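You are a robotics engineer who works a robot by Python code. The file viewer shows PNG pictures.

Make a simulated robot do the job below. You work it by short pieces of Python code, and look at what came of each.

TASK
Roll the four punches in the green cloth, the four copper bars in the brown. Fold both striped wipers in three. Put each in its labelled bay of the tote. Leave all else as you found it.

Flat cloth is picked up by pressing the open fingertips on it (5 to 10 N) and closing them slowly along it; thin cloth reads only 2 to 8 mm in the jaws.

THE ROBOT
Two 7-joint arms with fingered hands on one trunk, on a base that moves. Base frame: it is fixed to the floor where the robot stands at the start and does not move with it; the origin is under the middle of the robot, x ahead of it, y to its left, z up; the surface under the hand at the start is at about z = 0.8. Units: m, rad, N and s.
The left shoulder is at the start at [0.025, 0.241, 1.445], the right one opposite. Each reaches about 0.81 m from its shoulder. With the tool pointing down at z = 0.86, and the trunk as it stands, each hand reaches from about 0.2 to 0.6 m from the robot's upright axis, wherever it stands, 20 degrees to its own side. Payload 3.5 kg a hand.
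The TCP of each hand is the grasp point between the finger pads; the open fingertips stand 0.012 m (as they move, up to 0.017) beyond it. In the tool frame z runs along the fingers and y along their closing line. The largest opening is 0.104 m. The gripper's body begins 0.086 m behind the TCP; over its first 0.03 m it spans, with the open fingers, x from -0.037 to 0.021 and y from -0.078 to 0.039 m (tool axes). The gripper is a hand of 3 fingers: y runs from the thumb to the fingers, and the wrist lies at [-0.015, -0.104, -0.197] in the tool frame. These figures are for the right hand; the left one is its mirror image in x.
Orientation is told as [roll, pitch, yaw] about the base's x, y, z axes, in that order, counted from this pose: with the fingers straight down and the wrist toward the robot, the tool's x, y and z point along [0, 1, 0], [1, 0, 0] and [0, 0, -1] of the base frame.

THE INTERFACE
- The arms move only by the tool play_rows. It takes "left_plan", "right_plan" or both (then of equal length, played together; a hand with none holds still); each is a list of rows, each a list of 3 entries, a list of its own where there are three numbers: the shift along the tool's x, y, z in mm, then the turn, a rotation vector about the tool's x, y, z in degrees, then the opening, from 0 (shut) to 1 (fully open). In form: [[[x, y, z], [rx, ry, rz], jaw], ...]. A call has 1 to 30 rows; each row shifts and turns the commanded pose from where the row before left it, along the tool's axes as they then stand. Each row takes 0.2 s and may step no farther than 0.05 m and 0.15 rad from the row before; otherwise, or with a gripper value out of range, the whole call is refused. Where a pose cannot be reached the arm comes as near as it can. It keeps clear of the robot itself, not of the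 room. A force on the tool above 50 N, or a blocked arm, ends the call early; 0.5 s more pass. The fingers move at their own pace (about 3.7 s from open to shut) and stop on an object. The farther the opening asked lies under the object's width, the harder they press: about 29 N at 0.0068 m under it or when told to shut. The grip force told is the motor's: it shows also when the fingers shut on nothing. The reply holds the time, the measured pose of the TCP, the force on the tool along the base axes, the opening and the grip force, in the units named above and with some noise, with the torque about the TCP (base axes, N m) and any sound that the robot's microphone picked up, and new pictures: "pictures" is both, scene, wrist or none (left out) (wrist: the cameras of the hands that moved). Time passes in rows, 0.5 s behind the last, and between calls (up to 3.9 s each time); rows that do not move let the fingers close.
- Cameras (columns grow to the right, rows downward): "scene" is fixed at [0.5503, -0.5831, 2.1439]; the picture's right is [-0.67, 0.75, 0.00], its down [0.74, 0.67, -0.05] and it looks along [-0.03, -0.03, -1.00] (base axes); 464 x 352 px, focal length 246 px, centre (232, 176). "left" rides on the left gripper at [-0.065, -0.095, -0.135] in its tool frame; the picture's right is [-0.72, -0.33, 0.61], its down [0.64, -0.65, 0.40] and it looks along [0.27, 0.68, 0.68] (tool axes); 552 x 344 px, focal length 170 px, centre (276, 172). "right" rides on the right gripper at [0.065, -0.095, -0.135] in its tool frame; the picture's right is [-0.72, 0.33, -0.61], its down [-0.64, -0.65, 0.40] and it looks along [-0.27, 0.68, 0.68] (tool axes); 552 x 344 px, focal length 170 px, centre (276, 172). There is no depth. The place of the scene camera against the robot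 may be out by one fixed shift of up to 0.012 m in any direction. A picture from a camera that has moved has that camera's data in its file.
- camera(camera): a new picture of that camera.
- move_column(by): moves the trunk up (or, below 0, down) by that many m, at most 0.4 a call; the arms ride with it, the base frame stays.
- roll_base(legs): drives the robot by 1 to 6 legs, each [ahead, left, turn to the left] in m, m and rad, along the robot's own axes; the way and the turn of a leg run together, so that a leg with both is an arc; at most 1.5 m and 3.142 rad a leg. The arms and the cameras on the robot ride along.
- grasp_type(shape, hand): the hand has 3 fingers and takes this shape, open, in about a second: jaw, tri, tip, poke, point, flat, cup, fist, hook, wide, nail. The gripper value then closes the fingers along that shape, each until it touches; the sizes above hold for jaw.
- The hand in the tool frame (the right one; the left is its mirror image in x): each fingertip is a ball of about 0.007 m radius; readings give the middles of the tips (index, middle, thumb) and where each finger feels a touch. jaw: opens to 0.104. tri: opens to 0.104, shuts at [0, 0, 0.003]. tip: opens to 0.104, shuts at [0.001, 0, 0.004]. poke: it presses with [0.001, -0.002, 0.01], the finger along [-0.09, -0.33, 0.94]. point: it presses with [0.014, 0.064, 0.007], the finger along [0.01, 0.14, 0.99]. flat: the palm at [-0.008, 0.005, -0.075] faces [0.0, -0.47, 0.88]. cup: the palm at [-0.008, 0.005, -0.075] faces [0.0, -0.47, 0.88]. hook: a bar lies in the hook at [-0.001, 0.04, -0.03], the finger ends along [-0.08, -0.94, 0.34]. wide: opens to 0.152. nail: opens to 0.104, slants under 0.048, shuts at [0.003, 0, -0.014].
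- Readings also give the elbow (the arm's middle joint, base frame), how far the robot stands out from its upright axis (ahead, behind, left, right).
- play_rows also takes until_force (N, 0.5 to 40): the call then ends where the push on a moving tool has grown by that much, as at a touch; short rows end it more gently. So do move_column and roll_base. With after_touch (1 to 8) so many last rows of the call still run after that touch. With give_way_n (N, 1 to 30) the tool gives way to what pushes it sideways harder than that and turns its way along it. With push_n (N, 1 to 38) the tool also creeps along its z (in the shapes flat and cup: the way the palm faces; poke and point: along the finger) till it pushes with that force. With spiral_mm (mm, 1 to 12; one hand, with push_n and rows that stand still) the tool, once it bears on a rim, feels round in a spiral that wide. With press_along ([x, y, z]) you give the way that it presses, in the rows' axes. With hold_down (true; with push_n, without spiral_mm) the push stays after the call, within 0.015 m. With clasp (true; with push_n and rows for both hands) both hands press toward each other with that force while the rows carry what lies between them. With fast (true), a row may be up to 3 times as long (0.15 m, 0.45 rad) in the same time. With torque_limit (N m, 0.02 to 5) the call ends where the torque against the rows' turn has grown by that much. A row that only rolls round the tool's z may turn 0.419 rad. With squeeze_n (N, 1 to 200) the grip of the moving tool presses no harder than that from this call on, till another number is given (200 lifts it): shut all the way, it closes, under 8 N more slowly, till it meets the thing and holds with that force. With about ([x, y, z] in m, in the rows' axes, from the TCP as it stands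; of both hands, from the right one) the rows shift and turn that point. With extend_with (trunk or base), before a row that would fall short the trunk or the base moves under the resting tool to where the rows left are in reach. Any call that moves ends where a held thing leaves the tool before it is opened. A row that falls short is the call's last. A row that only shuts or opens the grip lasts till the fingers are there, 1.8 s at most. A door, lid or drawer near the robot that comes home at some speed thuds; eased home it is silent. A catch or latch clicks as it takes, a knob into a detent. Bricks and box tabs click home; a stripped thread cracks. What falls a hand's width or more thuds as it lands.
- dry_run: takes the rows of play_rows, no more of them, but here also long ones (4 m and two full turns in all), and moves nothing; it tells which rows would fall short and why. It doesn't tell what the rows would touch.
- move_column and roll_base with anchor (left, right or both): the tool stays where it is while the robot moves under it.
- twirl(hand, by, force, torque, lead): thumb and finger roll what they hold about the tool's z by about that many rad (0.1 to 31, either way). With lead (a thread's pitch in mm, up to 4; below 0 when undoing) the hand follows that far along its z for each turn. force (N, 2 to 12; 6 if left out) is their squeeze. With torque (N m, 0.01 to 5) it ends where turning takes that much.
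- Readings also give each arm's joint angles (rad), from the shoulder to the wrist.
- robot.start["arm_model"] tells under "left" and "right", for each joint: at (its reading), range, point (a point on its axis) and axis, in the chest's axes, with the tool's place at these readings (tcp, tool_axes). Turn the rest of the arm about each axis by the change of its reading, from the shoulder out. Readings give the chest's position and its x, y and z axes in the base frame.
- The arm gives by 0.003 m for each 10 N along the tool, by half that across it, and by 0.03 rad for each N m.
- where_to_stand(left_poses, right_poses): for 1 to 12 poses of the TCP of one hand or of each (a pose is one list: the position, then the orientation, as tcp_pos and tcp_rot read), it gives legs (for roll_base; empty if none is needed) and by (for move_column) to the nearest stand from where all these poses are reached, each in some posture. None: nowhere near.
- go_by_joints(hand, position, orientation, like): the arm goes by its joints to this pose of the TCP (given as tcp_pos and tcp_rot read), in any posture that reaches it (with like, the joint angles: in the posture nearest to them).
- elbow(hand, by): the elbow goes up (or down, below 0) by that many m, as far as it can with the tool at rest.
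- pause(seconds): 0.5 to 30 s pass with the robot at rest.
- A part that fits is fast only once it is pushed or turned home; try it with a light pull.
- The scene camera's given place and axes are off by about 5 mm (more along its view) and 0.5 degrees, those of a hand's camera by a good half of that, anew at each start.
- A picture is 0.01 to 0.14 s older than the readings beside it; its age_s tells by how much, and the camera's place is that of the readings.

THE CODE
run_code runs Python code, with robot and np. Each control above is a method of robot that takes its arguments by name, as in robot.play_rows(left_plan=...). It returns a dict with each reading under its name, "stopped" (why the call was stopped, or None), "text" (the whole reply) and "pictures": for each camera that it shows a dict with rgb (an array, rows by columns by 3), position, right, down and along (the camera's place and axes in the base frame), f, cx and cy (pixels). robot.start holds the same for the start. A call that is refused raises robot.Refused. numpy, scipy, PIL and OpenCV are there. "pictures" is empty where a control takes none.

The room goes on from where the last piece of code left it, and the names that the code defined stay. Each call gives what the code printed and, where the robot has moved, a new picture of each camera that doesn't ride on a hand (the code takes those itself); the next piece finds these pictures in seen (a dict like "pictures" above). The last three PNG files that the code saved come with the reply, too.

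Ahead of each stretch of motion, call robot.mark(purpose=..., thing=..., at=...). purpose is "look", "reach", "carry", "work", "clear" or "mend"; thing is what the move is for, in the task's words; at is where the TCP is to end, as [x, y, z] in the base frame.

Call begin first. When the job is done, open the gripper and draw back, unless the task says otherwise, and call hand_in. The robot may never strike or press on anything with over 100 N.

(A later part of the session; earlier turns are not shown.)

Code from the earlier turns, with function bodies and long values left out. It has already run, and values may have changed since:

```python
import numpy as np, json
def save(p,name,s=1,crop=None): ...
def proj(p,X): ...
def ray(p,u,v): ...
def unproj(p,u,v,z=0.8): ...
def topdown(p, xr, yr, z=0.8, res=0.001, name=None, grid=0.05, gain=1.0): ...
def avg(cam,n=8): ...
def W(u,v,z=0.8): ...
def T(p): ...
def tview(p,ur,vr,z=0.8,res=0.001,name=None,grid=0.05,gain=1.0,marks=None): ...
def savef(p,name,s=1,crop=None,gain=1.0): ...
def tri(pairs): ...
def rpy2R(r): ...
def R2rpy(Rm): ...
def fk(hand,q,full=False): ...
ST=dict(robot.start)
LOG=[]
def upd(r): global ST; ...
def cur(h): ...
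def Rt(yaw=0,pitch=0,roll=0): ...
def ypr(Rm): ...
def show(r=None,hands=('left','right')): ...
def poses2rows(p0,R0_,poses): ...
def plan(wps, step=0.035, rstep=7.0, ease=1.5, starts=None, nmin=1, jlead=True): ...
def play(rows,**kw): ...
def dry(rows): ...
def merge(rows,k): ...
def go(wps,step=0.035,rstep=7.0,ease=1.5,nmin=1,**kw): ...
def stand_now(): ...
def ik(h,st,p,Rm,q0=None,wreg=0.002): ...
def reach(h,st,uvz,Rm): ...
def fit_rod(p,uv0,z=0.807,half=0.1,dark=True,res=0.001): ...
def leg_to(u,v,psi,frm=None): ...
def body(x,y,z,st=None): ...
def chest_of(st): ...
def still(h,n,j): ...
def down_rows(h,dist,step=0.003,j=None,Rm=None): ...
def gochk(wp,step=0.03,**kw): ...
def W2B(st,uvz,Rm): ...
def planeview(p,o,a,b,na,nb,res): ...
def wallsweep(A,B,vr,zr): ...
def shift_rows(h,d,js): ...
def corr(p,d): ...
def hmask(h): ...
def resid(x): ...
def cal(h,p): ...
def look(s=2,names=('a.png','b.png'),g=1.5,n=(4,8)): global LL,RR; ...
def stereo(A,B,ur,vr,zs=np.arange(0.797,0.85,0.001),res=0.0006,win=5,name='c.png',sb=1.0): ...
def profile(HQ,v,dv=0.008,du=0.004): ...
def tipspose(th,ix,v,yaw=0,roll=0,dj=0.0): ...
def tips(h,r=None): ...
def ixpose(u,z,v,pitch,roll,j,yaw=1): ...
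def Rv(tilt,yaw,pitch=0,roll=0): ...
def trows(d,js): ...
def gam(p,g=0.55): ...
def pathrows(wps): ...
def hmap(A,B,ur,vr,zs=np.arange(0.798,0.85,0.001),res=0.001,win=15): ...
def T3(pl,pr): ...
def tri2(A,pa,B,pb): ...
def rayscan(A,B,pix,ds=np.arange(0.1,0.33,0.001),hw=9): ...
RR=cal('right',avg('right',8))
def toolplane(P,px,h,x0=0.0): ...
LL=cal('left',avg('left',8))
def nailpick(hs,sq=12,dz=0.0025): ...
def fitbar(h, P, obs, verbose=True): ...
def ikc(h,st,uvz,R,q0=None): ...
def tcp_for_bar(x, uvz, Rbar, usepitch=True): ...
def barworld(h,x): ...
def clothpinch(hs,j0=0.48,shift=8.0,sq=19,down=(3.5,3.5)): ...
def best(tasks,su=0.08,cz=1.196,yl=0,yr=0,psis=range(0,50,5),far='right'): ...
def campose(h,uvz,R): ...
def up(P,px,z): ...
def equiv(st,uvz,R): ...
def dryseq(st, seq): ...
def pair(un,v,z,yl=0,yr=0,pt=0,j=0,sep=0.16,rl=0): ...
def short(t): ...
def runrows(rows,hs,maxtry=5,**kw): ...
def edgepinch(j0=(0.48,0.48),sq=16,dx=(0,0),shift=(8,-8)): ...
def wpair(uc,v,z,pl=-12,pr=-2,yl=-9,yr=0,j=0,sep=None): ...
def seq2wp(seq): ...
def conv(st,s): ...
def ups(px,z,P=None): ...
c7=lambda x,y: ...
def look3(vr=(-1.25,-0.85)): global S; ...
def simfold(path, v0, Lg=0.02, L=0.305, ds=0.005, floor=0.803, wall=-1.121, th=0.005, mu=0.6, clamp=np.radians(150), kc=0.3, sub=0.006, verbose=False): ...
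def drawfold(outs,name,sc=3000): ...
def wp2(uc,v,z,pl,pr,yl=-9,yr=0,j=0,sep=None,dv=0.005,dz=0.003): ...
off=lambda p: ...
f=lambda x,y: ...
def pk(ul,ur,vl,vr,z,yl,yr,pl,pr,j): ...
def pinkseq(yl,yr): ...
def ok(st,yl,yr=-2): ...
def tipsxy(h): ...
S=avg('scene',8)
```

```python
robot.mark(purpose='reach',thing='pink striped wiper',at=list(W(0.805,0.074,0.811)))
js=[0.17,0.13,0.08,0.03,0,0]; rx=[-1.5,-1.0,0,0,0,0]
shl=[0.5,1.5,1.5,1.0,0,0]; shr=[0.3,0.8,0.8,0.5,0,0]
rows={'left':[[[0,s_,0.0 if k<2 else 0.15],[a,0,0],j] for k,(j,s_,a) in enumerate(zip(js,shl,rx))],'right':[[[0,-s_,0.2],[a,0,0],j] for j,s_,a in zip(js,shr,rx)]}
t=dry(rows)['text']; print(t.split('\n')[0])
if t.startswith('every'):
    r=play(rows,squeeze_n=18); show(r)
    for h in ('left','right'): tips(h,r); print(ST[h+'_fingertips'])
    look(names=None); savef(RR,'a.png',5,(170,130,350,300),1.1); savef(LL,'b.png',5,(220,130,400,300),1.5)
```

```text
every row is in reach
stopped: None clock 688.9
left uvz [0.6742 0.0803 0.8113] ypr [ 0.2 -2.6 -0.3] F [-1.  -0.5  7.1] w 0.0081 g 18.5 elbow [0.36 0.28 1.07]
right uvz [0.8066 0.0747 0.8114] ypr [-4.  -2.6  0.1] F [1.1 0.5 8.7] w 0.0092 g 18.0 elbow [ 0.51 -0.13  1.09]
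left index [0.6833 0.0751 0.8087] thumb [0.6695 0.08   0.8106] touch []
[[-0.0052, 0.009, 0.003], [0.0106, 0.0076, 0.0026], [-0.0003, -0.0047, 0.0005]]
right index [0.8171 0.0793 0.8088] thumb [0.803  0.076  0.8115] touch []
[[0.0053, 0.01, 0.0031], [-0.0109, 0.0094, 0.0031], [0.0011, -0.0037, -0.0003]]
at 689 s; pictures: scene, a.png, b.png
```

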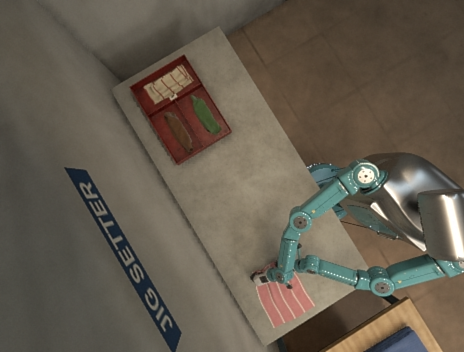

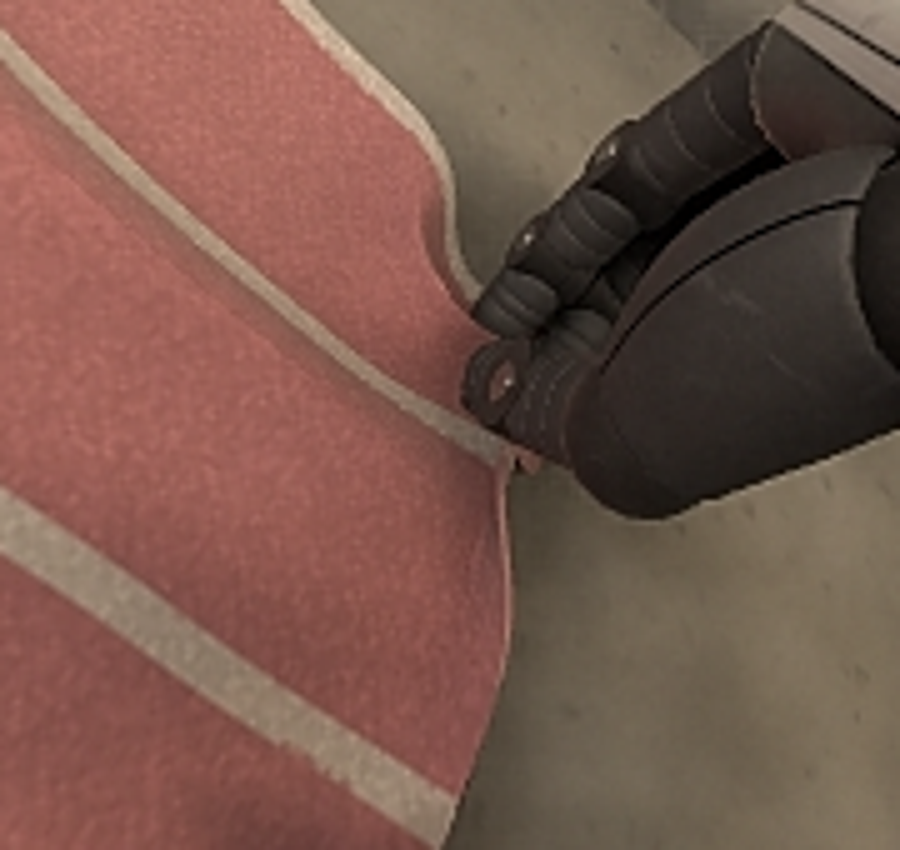

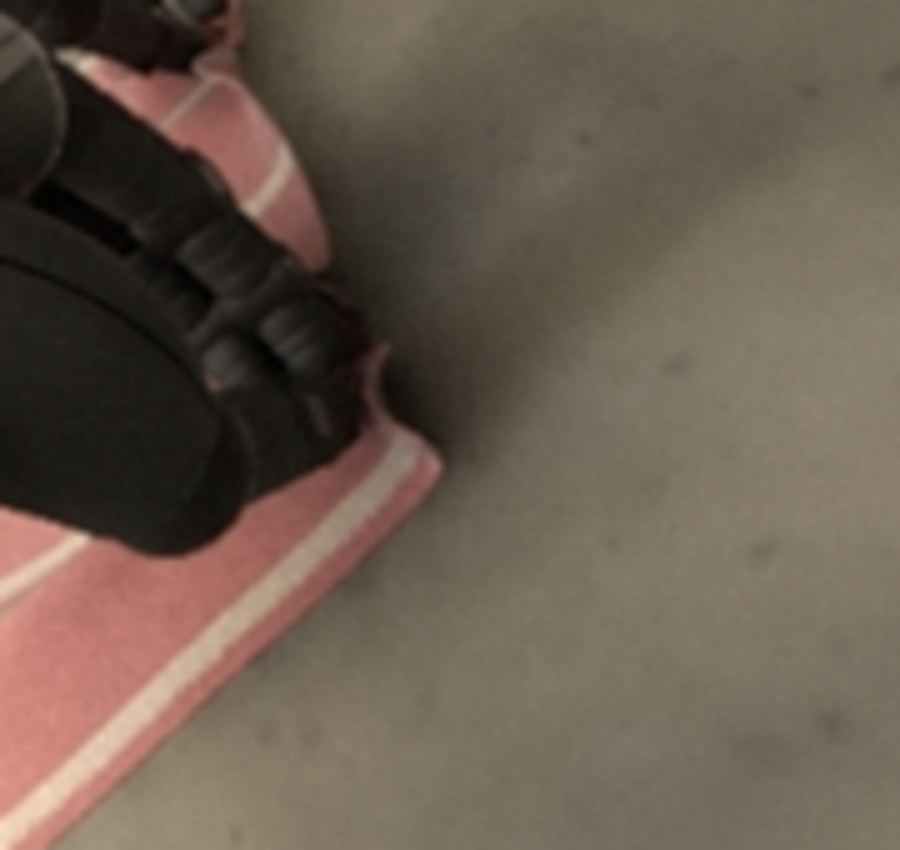

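```python
robot.mark(purpose='carry',thing='pink striped wiper',at=list(W(0.74,0.088,0.875)))
seq=[pk(0.674,0.807,0.081,0.075,0.825,0,-4,-3,-2.5,0),pk(0.671,0.809,0.092,0.086,0.875,-3,-3,-8,-3,0)]
r=gochk(seq2wp(seq),step=0.012); show(r)
look(g=1.2)
S=avg('scene',8); tview(S,(0.55,0.95),(-0.02,0.44),z=0.802,res=0.0006,name='c.png',gain=1.2,grid=0.02)
```

```text
stopped: None clock 691.1
left uvz [0.672  0.0933 0.8708] ypr [-3.3 -7.7  0. ] F [-0.7  0.3 -0.5] w 0.0043 g 18.0 elbow [0.36 0.33 1.09]
right uvz [0.8091 0.0852 0.87  ] ypr [-3.2 -2.7 -0.3] F [ 0.3  0.7 -0.5] w 0.0041 g 17.9 elbow [ 0.52 -0.14  1.11]
at 691 s; pictures: scene, a.png, b.png, c.png
```

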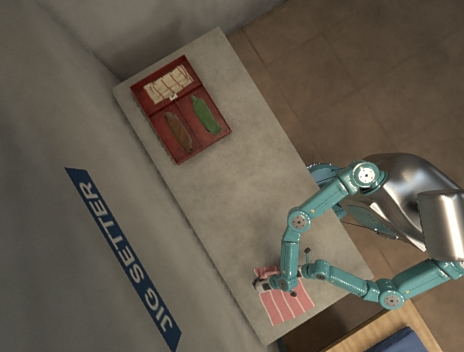

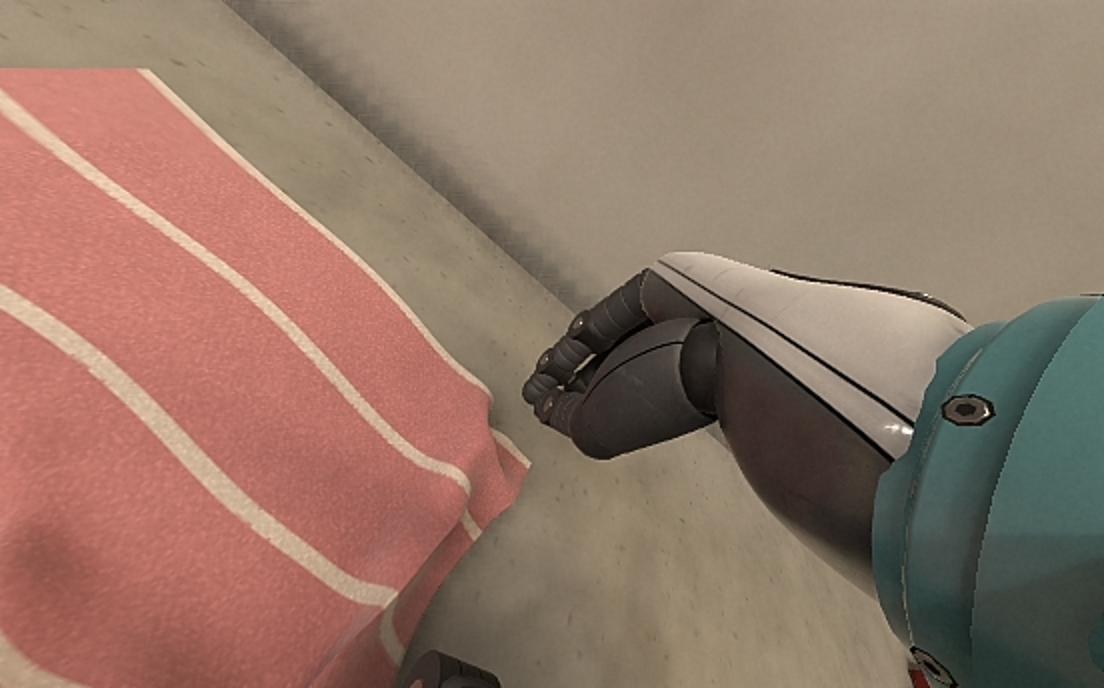

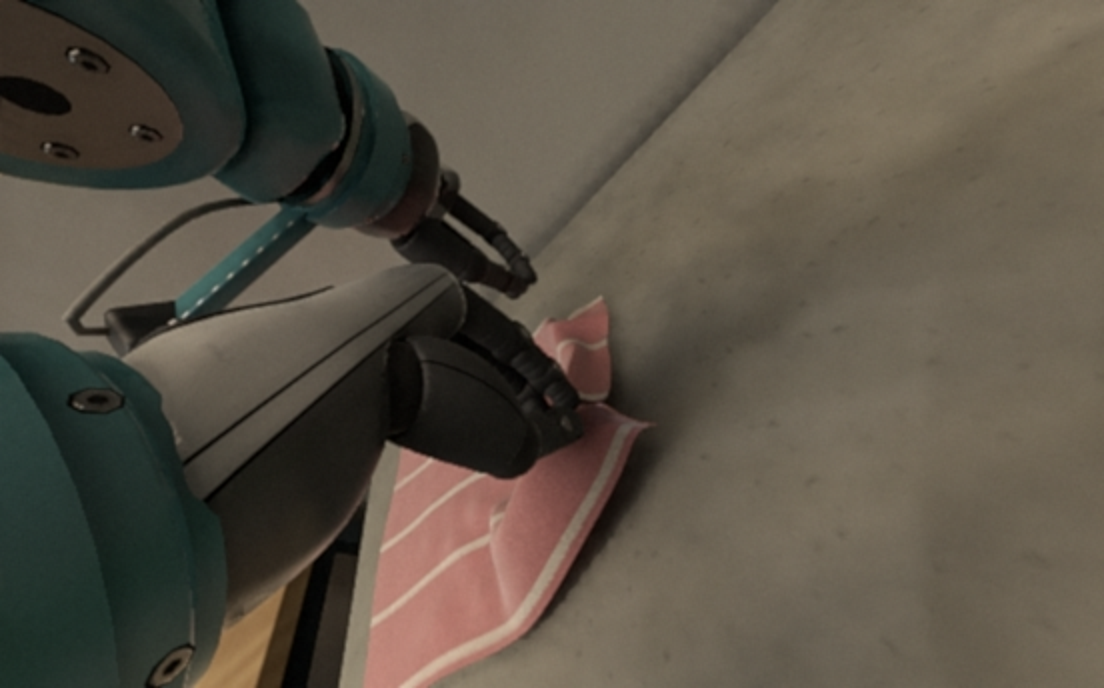

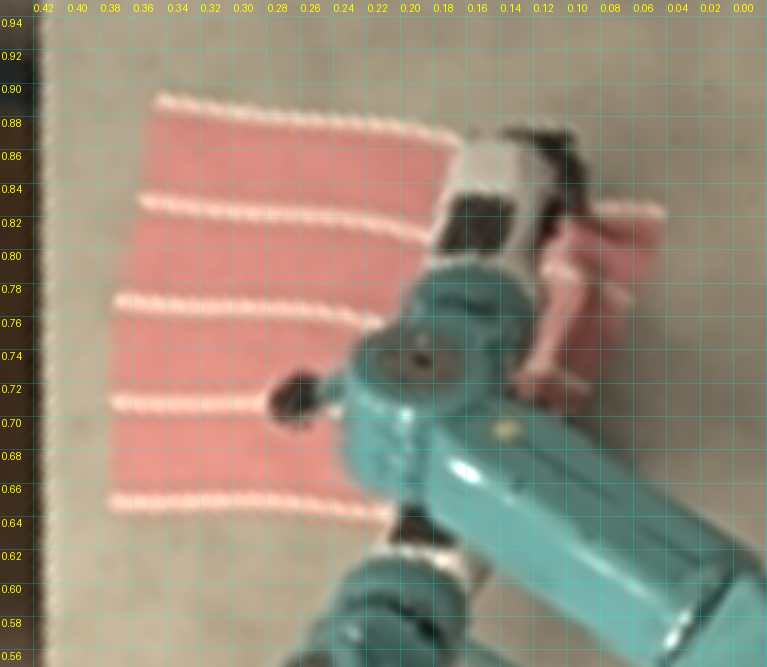

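```python
savef(LL,'a.png',9,(235,160,345,260),2.0)
tview(RR,(0.68,0.90),(0.0,0.2),z=0.805,res=0.00025,name='b.png',gain=1.3,grid=0.02)
for h in ('left','right'): print(ST[h+'_fingertips'])
print(r['text'])
```

```text
[[-0.0052, 0.009, 0.003], [0.0107, 0.0061, 0.0027], [-0.0003, -0.0047, 0.0005]]
[[0.0075, 0.0048, 0.0023], [-0.0112, 0.0048, 0.0012], [-0.0016, 0.0015, -0.0006]]
clock: 691.1
left_tcp_pos: [0.6697, -0.1084, 0.8708]
left_tcp_rot: [0.0, -0.134, -0.356]
left_contact_force: [-0.6, 0.5, -0.5]
left_ft_torque: [-0.06, -0.1, -0.02]
left_gripper_width: 0.0043
left_grip_force: 18.0
left_shape: jaw
left_fingertips: [[-0.0052, 0.009, 0.003], [0.0107, 0.0061, 0.0027], [-0.0003, -0.0047, 0.0005]]
left_joint angles: [1.346, -0.037, -1.562, 1.229, 0.531, -1.042, 1.129]
left_elbow: [0.442, 0.205, 1.09]
right_tcp_pos: [0.7984, -0.1565, 0.87]
right_tcp_rot: [-0.005, -0.047, -0.354]
right_contact_force: [0.5, 0.6, -0.5]
right_ft_torque: [-0.09, 0.01, -0.02]
right_gripper_width: 0.0041
right_grip_force: 17.9
right_shape: jaw
right_fingertips: [[0.0075, 0.0048, 0.0023], [-0.0112, 0.0048, 0.0012], [-0.0016, 0.0015, -0.0006]]
right_joint angles: [1.417, 0.258, -1.485, 0.93, 0.675, -1.127, 1.258]
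right_elbow: [0.459, -0.285, 1.112]
left joints allow a turn about the tool's z of: [0.698, -0.873]
right joints allow a turn about the tool's z of: [0.524, -1.047]
trunk travel left (down, up): [-0.292, 0.462]
robot x, y, heading: [0.0964, -0.0042, 0.026]
stands out: [0.74, 0.24, 0.3, 0.36]
chest position: [0.1459, -0.0022, 1.1978]
chest axes: [[0.9907, 0.0221, -0.134], [-0.0223, 0.9998, 0.0], [0.134, 0.003, 0.991]]
at 691 s; pictures: a.png, b.png
```

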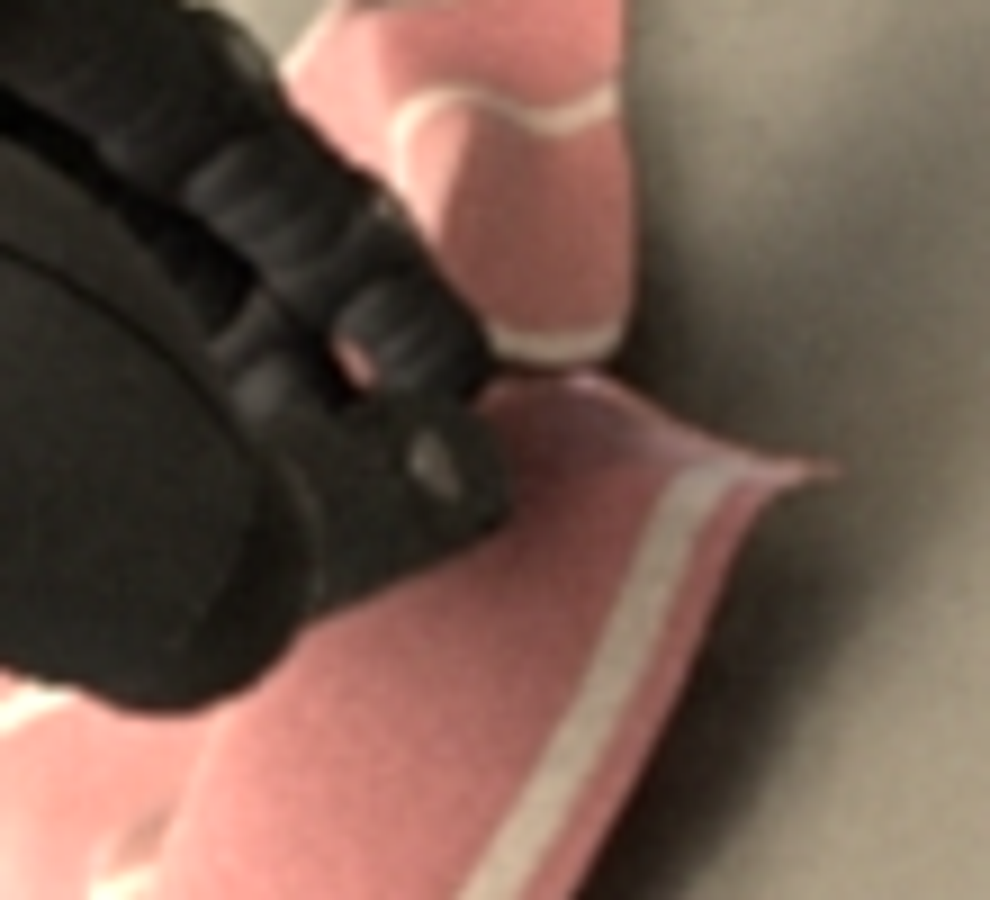

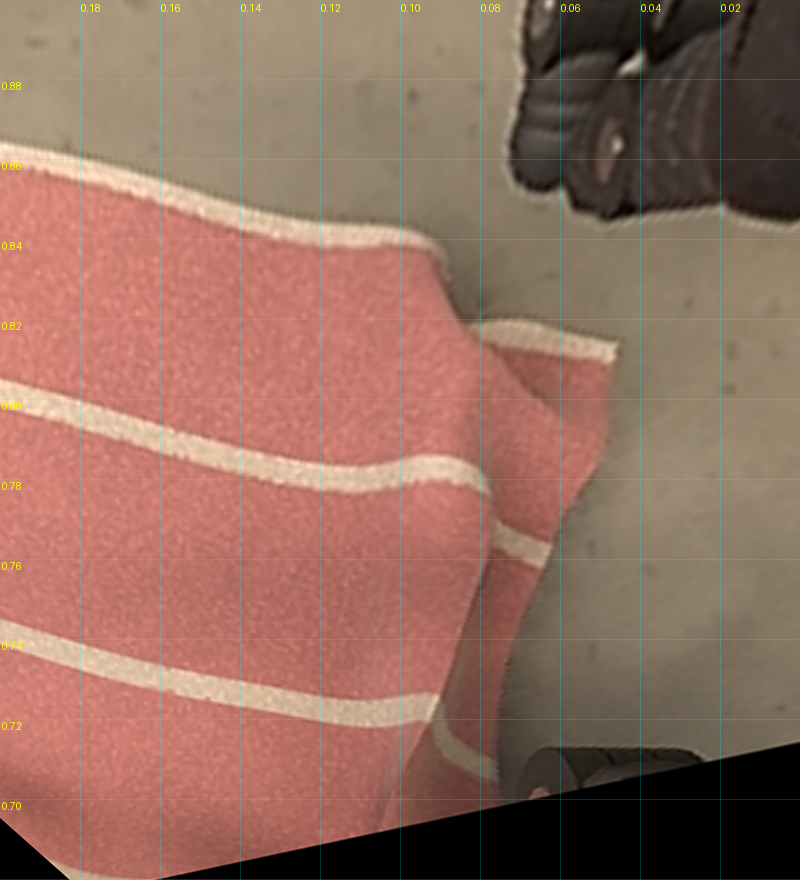

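```python
robot.mark(purpose='mend',thing='pink striped wiper',at=list(W(0.79,0.066,0.845)))
r=gochk({'left':[((0.662,0.078,0.848),Rt(-3,-12),0),((0.652,0.066,0.829),Rt(-3,-15),0)],'right':[((0.80,0.075,0.86),Rt(-4,-2),0.25),((0.795,0.066,0.85),Rt(-4,-1),0.5)]},step=0.007,nmin=9)
show(r)
look(g=1.2)
tview(RR,(0.68,0.90),(0.0,0.2),z=0.803,res=0.00025,name='c.png',gain=1.3,grid=0.02)
```

```text
stopped: None clock 693.9
left uvz [0.6518 0.0658 0.8284] ypr [ -2.8 -14.9   0.2] F [-0.1  0.5  0.2] w 0.0043 g 18.0 elbow [0.35 0.31 1.05]
right uvz [0.7952 0.0662 0.8496] ypr [-3.8 -1.   0.1] F [0.5 1.5 0.5] w 0.0489 g 0.0 elbow [ 0.52 -0.16  1.1 ]
at 694 s; pictures: scene, a.png, b.png, c.png
```

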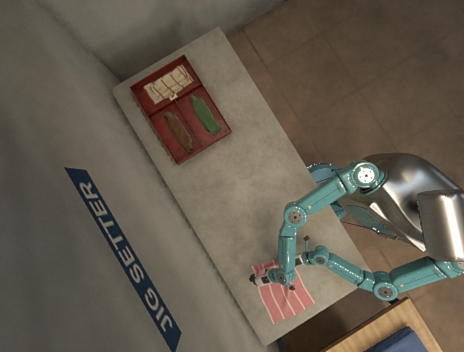

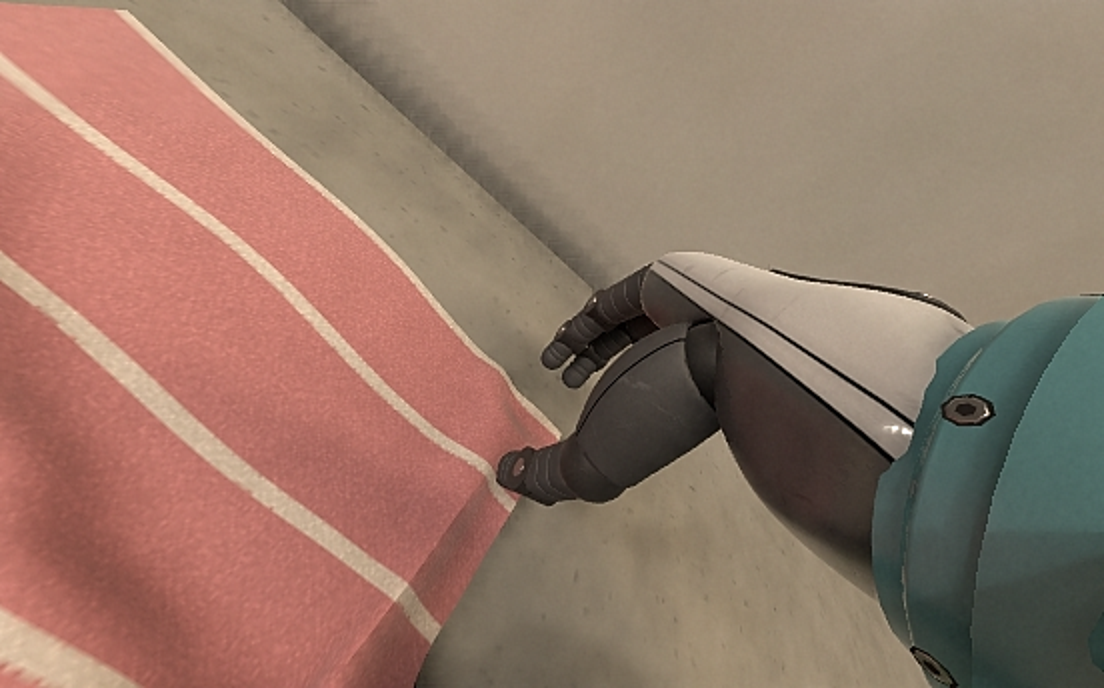

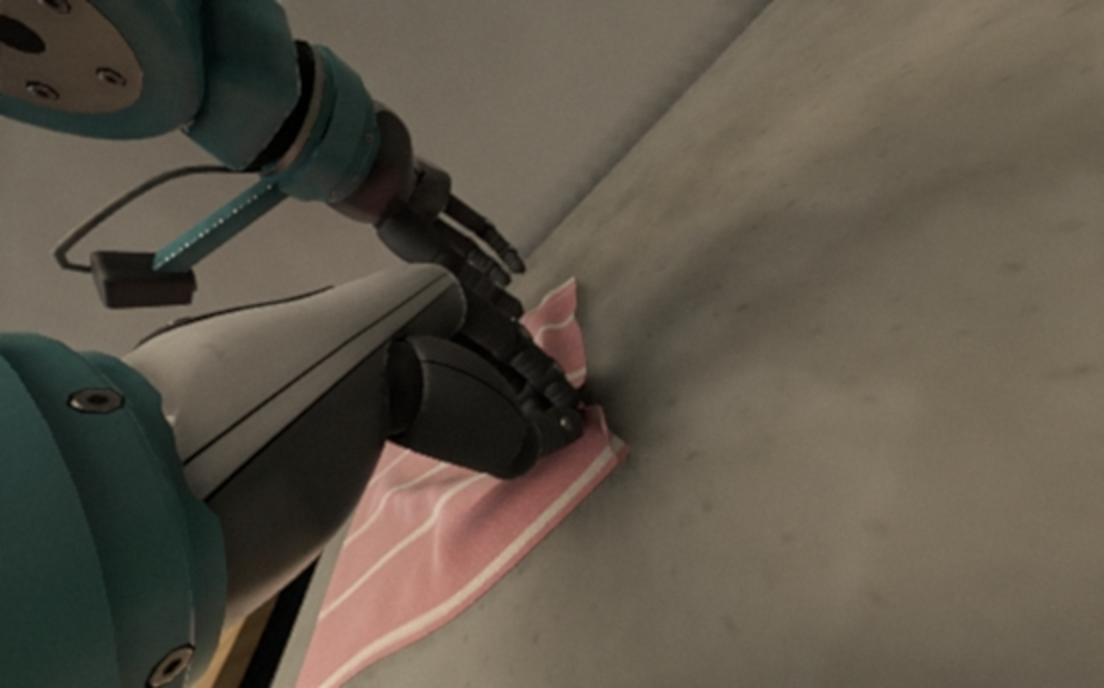

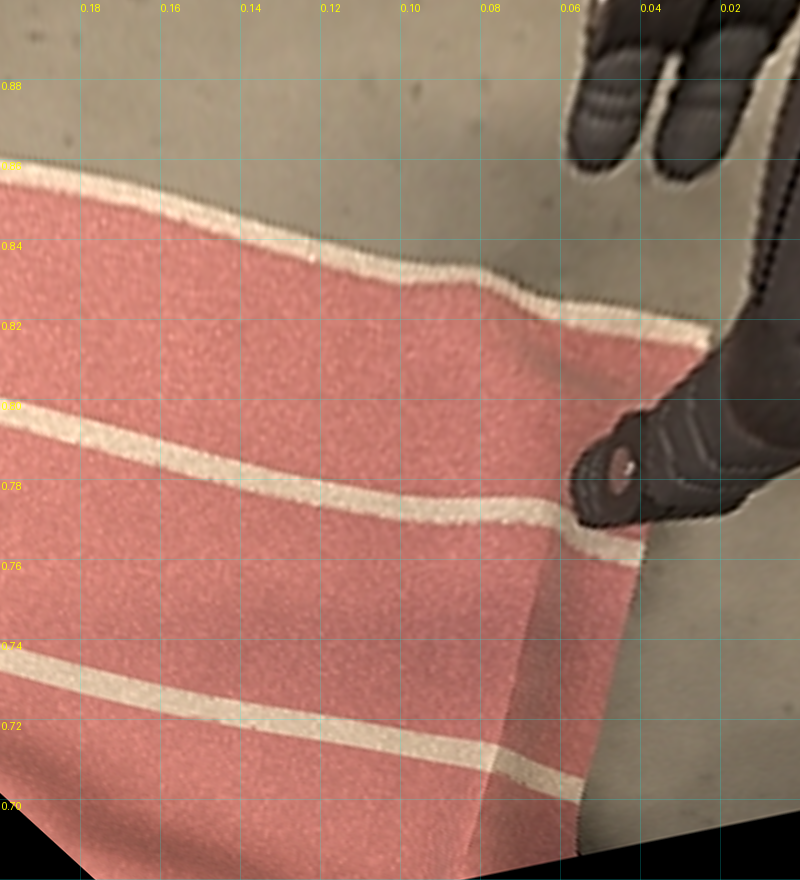

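```python
robot.mark(purpose='mend',thing='pink striped wiper',at=list(W(0.773,0.0595,0.812)))
YR=-14
def P2(l,r_): return {'left':l,'right':r_}
test=[P2(((0.647,0.070,0.826),Rt(-5,-17),0),((0.773,0.0595,0.812),Rt(YR,0),0.62)),P2(((0.647,0.070,0.826),Rt(-5,-17),0),((0.766,0.061,0.811),Rt(YR,-1),0.0))]
print(short(dryseq(stand_now(),test)))
for sep,pl,pr,z in [(0.11,-17,-2,0.83),(0.10,-22,-2,0.83),(0.115,-30,-18,1.185),(0.105,-35,-18,1.185)]:
    print(sep,pl,short(dryseq(stand_now(),[pk(0.652,0.652+sep,0.07,0.066,z,-8,-2,pl,pr,0)]))[:200])
```

```text
every row is in reach

0.11 -17 every row is in reach

0.1 -22 every row is in reach

0.115 -30 every row is in reach

0.105 -35 every row is in reach
at 694 s; pictures: scene
```

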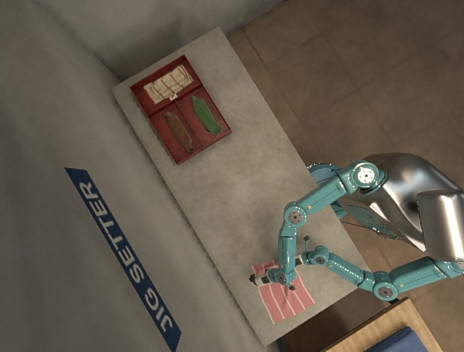

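```python
robot.mark(purpose='mend',thing='pink striped wiper',at=list(W(0.773,0.0595,0.812)))
r=gochk({'left':[((0.650,0.068,0.828),Rt(-4,-16),0),((0.649,0.069,0.827),Rt(-5,-17),0)],'right':[((0.778,0.061,0.836),Rt(-11,0),0.62),((0.773,0.0595,0.819),Rt(YR,0),0.62)]},step=0.009,rstep=3,nmin=5)
show(r); tips('right',r)
look(names=None)
tview(RR,(0.68,0.86),(0.0,0.16),z=0.803,res=0.0002,name='a.png',gain=1.3,grid=0.02,marks=tipsxy('right'))
print(np.round(tipsxy('right'),4))
```

```text
stopped: None clock 695.6
left uvz [0.6492 0.0687 0.8272] ypr [ -4.7 -17.   -0.3] F [ 0.   0.3 -0.5] w 0.0043 g 17.9 elbow [0.34 0.33 1.05]
right uvz [0.7731 0.0603 0.8187] ypr [-14.   -0.1   0.3] F [0.8 0.7 0.7] w 0.0645 g 0.0 elbow [ 0.52 -0.15  1.09]
right index [0.8122 0.0562 0.8148] thumb [0.7348 0.0697 0.8163] touch []
[[0.8122 0.0562 0.8148]
 [0.8101 0.0403 0.8151]
 [0.7348 0.0697 0.8163]]
at 696 s; pictures: scene, a.png
```

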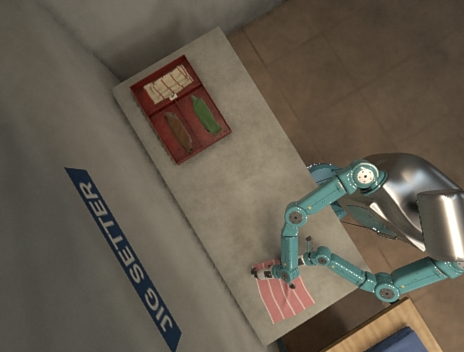

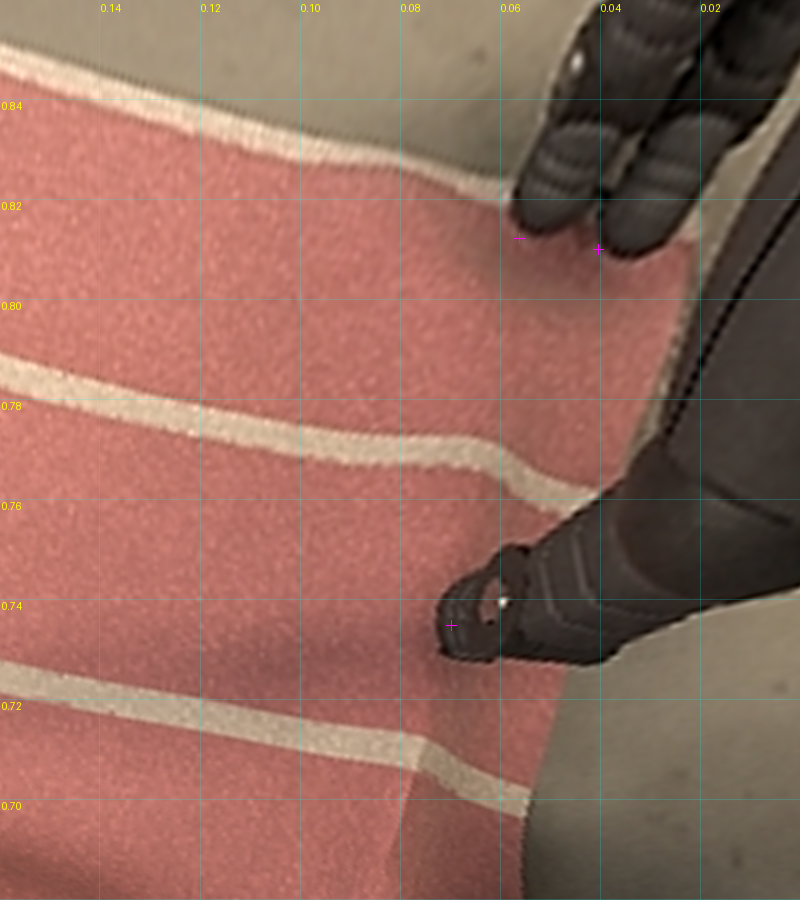

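```python
robot.mark(purpose='mend',thing='pink striped wiper',at=list(W(0.765,0.062,0.811)))
zs=[(0.771,0.8165),(0.7695,0.8138),(0.7695,0.8138),(0.7695,0.8138),(0.7695,0.8138)]
r=play(pathrows({'right':[((u_,0.0608,z),Rt(YR,-0.8),0.62) for u_,z in zs]}),push_n=7.5); show(r,('right',)); tips('right',r); print(T(r['right_ft_torque']))
if not r['stopped']:
    js=[0.57,0.52,0.47,0.42,0.37,0.32,0.28]
    rows={'right':[[[0,-0.8,0.2],[-0.1,0,0],j] for j in js]}
    r=play(rows,squeeze_n=200); show(r); tips('right',r); print(T(r['right_ft_torque']))
    look(names=None); savef(RR,'b.png',5,(170,130,350,320),1.2)
    tview(RR,(0.68,0.86),(0.0,0.16),z=0.803,res=0.0002,name='a.png',gain=1.3,grid=0.02,marks=tipsxy('right'))
    savef(LL,'c.png',8,(225,115,345,250),1.8)
```

```text
stopped: None clock 697.0
right uvz [0.7701 0.0605 0.8124] ypr [-14.   -0.6  -0.4] F [1.4 0.4 7. ] w 0.064 g 0.0 elbow [ 0.52 -0.15  1.08]
right index [0.8093 0.0564 0.8088] thumb [0.7319 0.07   0.8097] touch []
[-0.12497686  0.20218997 -0.04      ]
stopped: None clock 698.9
left uvz [0.6491 0.0687 0.8272] ypr [ -4.7 -17.   -0.3] F [-0.3  0.6 -0.1] w 0.0046 g 17.8 elbow [0.34 0.33 1.05]
right uvz [0.7652 0.0621 0.8104] ypr [-13.9  -1.6  -0.3] F [1.1 0.4 6.1] w 0.0259 g 4.4 elbow [ 0.51 -0.15  1.08]
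right index [0.782  0.0627 0.8086] thumb [0.7573 0.0648 0.8097] touch []
[-0.09043522 -0.08013409  0.        ]
at 699 s; pictures: scene, b.png, a.png, c.png
```

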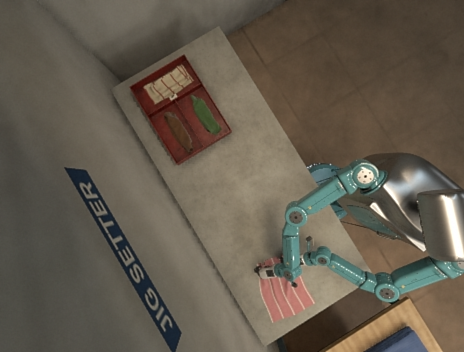

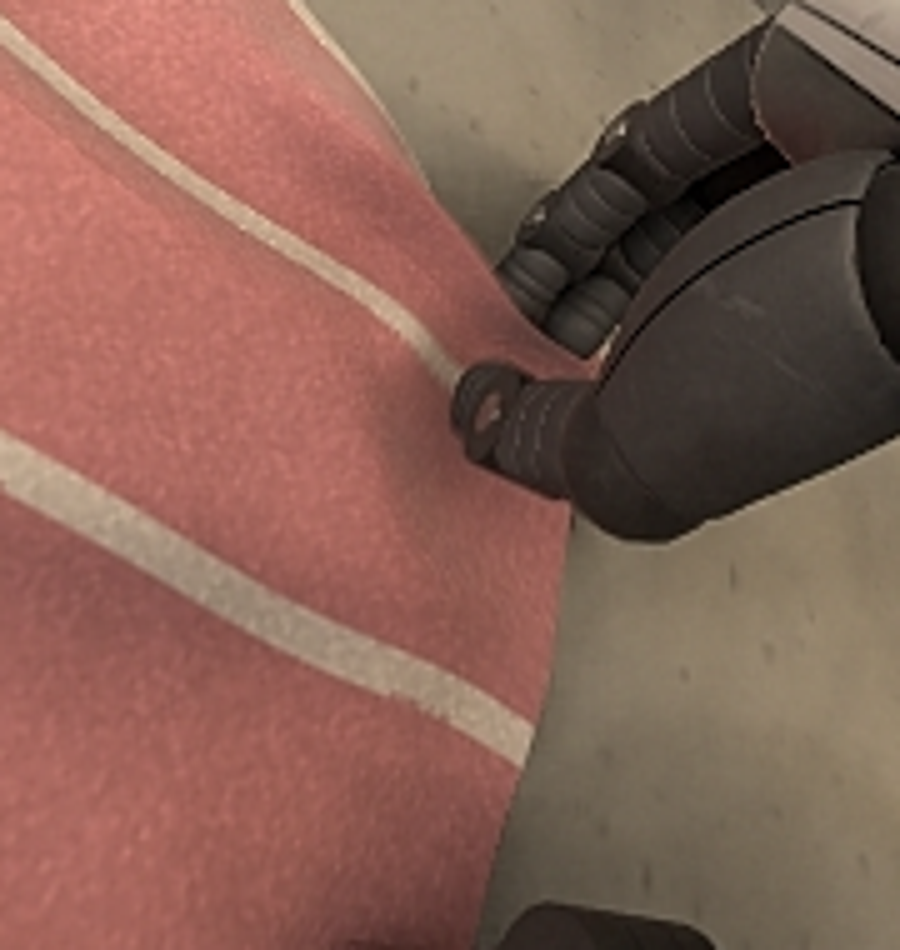

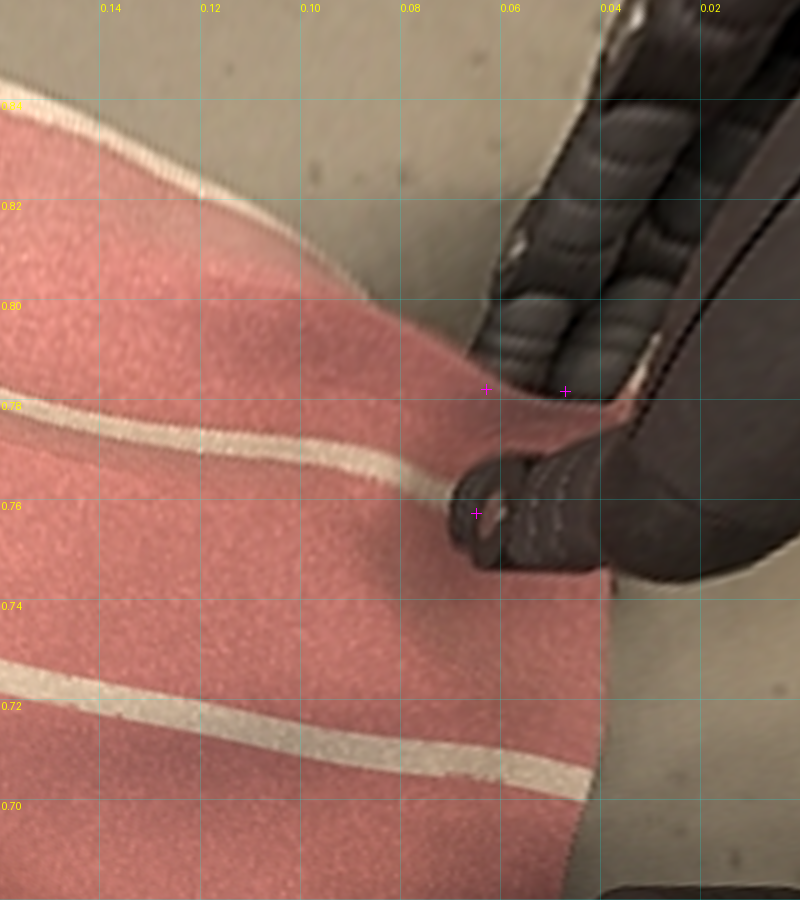

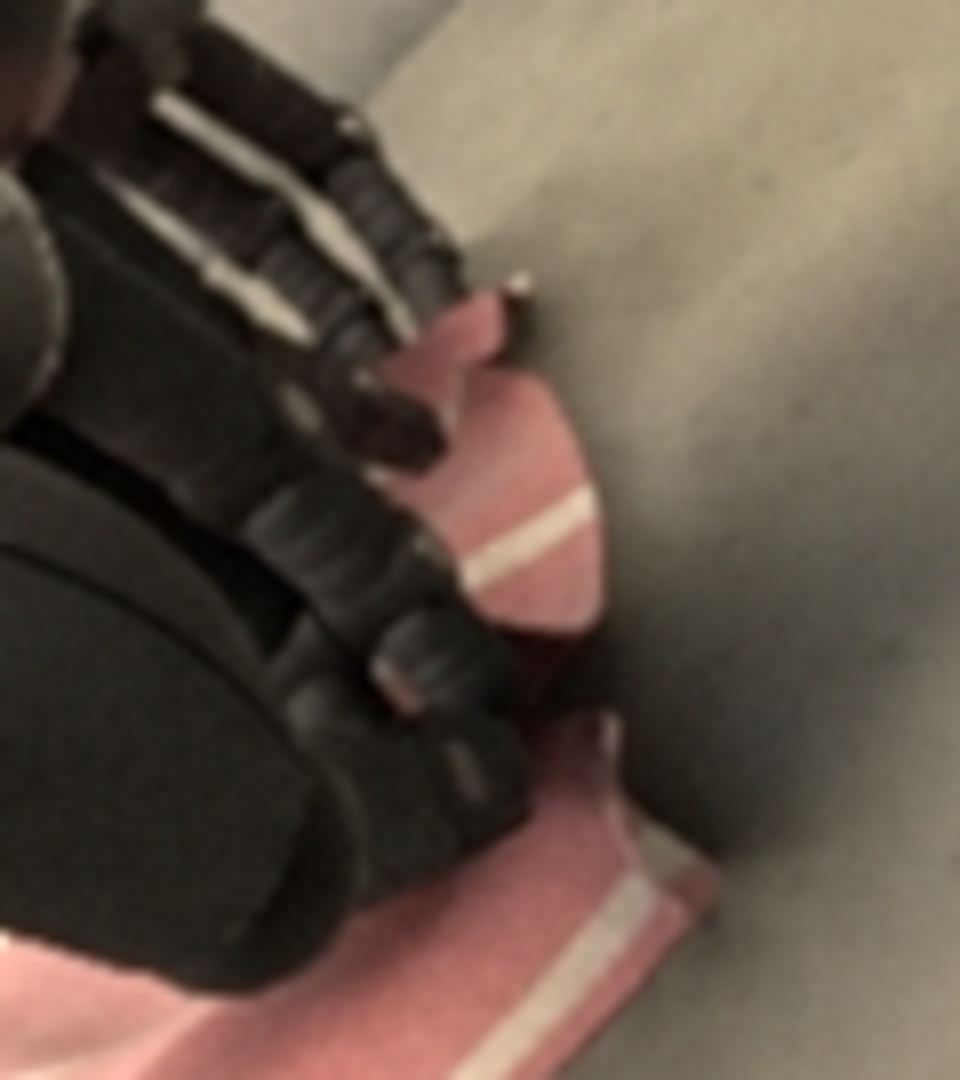

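```python
robot.mark(purpose='reach',thing='pink striped wiper',at=list(W(0.765,0.062,0.811)))
rows={'right':[[[0,0,0.1],[0,0,0],j] for j in (0.2,0.12,0.05,0,0)]}
r=play(rows,squeeze_n=18); show(r); print(ST['right_fingertips'])
if not r['stopped'] and ST['right_gripper_width']>0.003:
    robot.mark(purpose='carry',thing='pink striped wiper',at=list(W(0.71,0.08,0.87)))
    r=gochk({'left':[((0.647,0.072,0.834),Rt(-5,-17),0),((0.645,0.086,0.87),Rt(-5,-16),0)],'right':[((0.766,0.064,0.83),Rt(-12,-2),0),((0.769,0.078,0.87),Rt(-8,-3),0)]},step=0.012)
    show(r); print(ST['right_fingertips'])
    look(g=1.2)
```

```text
stopped: None clock 700.9
left uvz [0.6488 0.0687 0.8277] ypr [ -4.7 -17.   -0.3] F [-0.5  0.2 -1.1] w 0.0046 g 17.7 elbow [0.34 0.33 1.05]
right uvz [0.7648 0.0612 0.8108] ypr [-14.   -1.8  -0.3] F [-0.4 -0.1  8.4] w 0.0108 g 17.8 elbow [ 0.51 -0.16  1.08]
[[0.0051, 0.0109, 0.0037], [-0.0111, 0.0108, 0.0017], [0.0014, -0.0029, 0.0001]]
stopped: None clock 703.0
left uvz [0.645  0.0866 0.8694] ypr [ -5.4 -16.3   0.2] F [-0.4 -0.1 -1. ] w 0.0046 g 18.2 elbow [0.35 0.35 1.06]
right uvz [0.7685 0.0778 0.8656] ypr [-8.1 -2.6 -0.2] F [ 0.4  0.3 -0.8] w 0.0086 g 18.1 elbow [ 0.52 -0.16  1.1 ]
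[[0.0051, 0.0109, 0.0037], [-0.0105, 0.0094, 0.0018], [0.0007, -0.0025, -0.0002]]
at 703 s; pictures: scene, a.png, b.png
```

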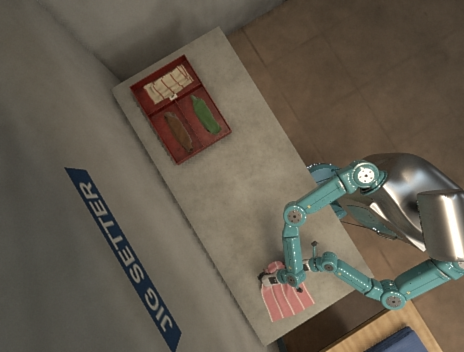

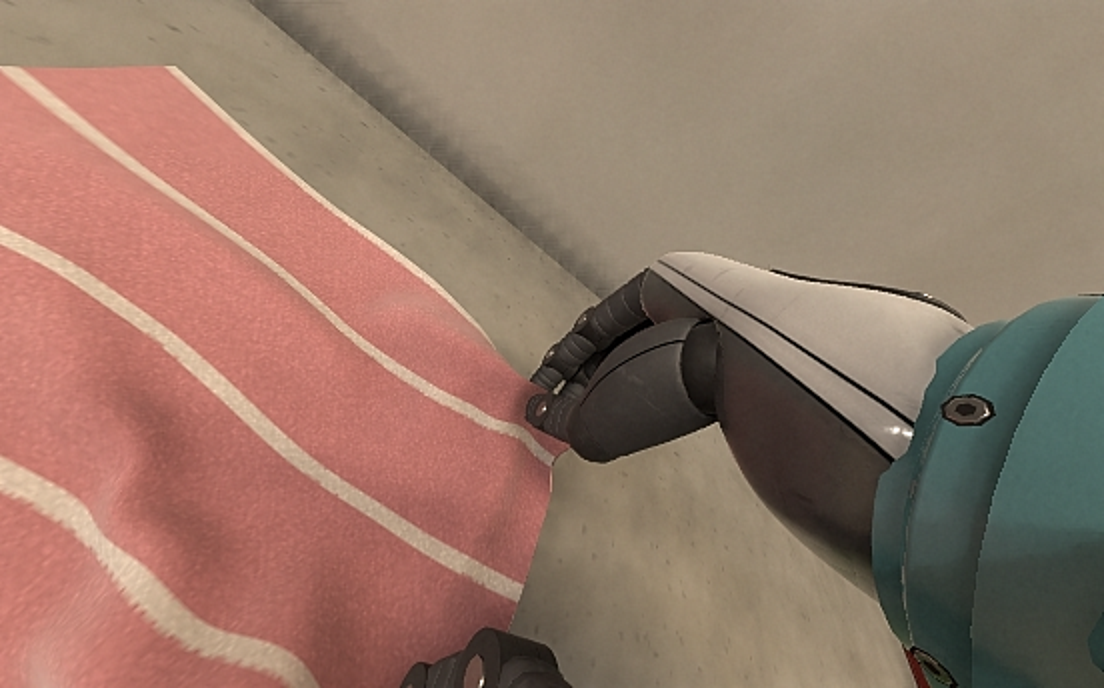

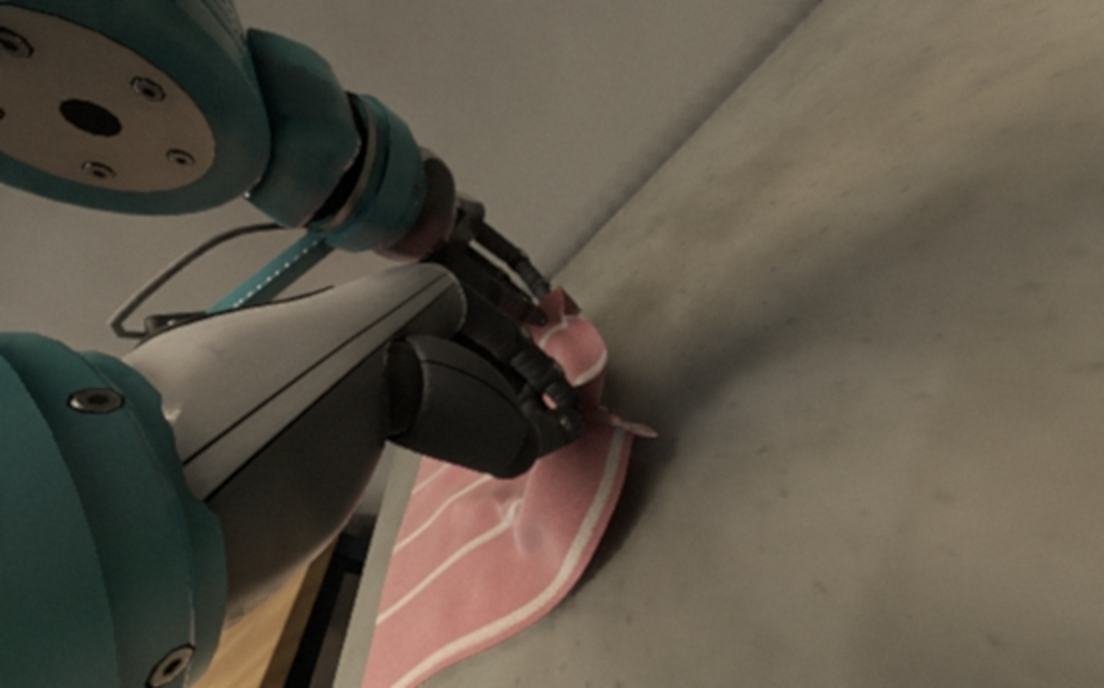

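```python
SEP=0.129
robot.mark(purpose='carry',thing='pink striped wiper',at=list(W(0.735,0.115,1.185)))
seq=[wp2(0.716,0.115,0.97,-17,-6,yl=-6,yr=-4,dv=0.003,dz=0),wp2(0.728,0.135,1.09,-22,-12,yl=-7,yr=-1,dv=0.003,dz=0),wp2(0.735,0.125,1.188,-27,-18,yl=-7,yr=0,dv=0.003,dz=0)]
r=gochk(seq2wp(seq),step=0.022); show(r)
look(g=1.2)
S=avg('scene',8); tview(S,(0.55,0.95),(-0.02,0.5),z=0.88,res=0.0007,name='c.png',gain=1.2,grid=0.05)
```

```text
stopped: None clock 707.0
left uvz [0.6717 0.1272 1.1881] ypr [ -7.  -26.5   0.1] F [ 0.   0.2 -1.3] w 0.0046 g 18.1 elbow [0.36 0.39 1.22]
right uvz [0.7984 0.1207 1.1888] ypr [  0.1 -18.   -0. ] F [ 0.7  0.3 -0.8] w 0.0084 g 18.4 elbow [ 0.53 -0.14  1.25]
at 708 s; pictures: scene, a.png, b.png, c.png
```

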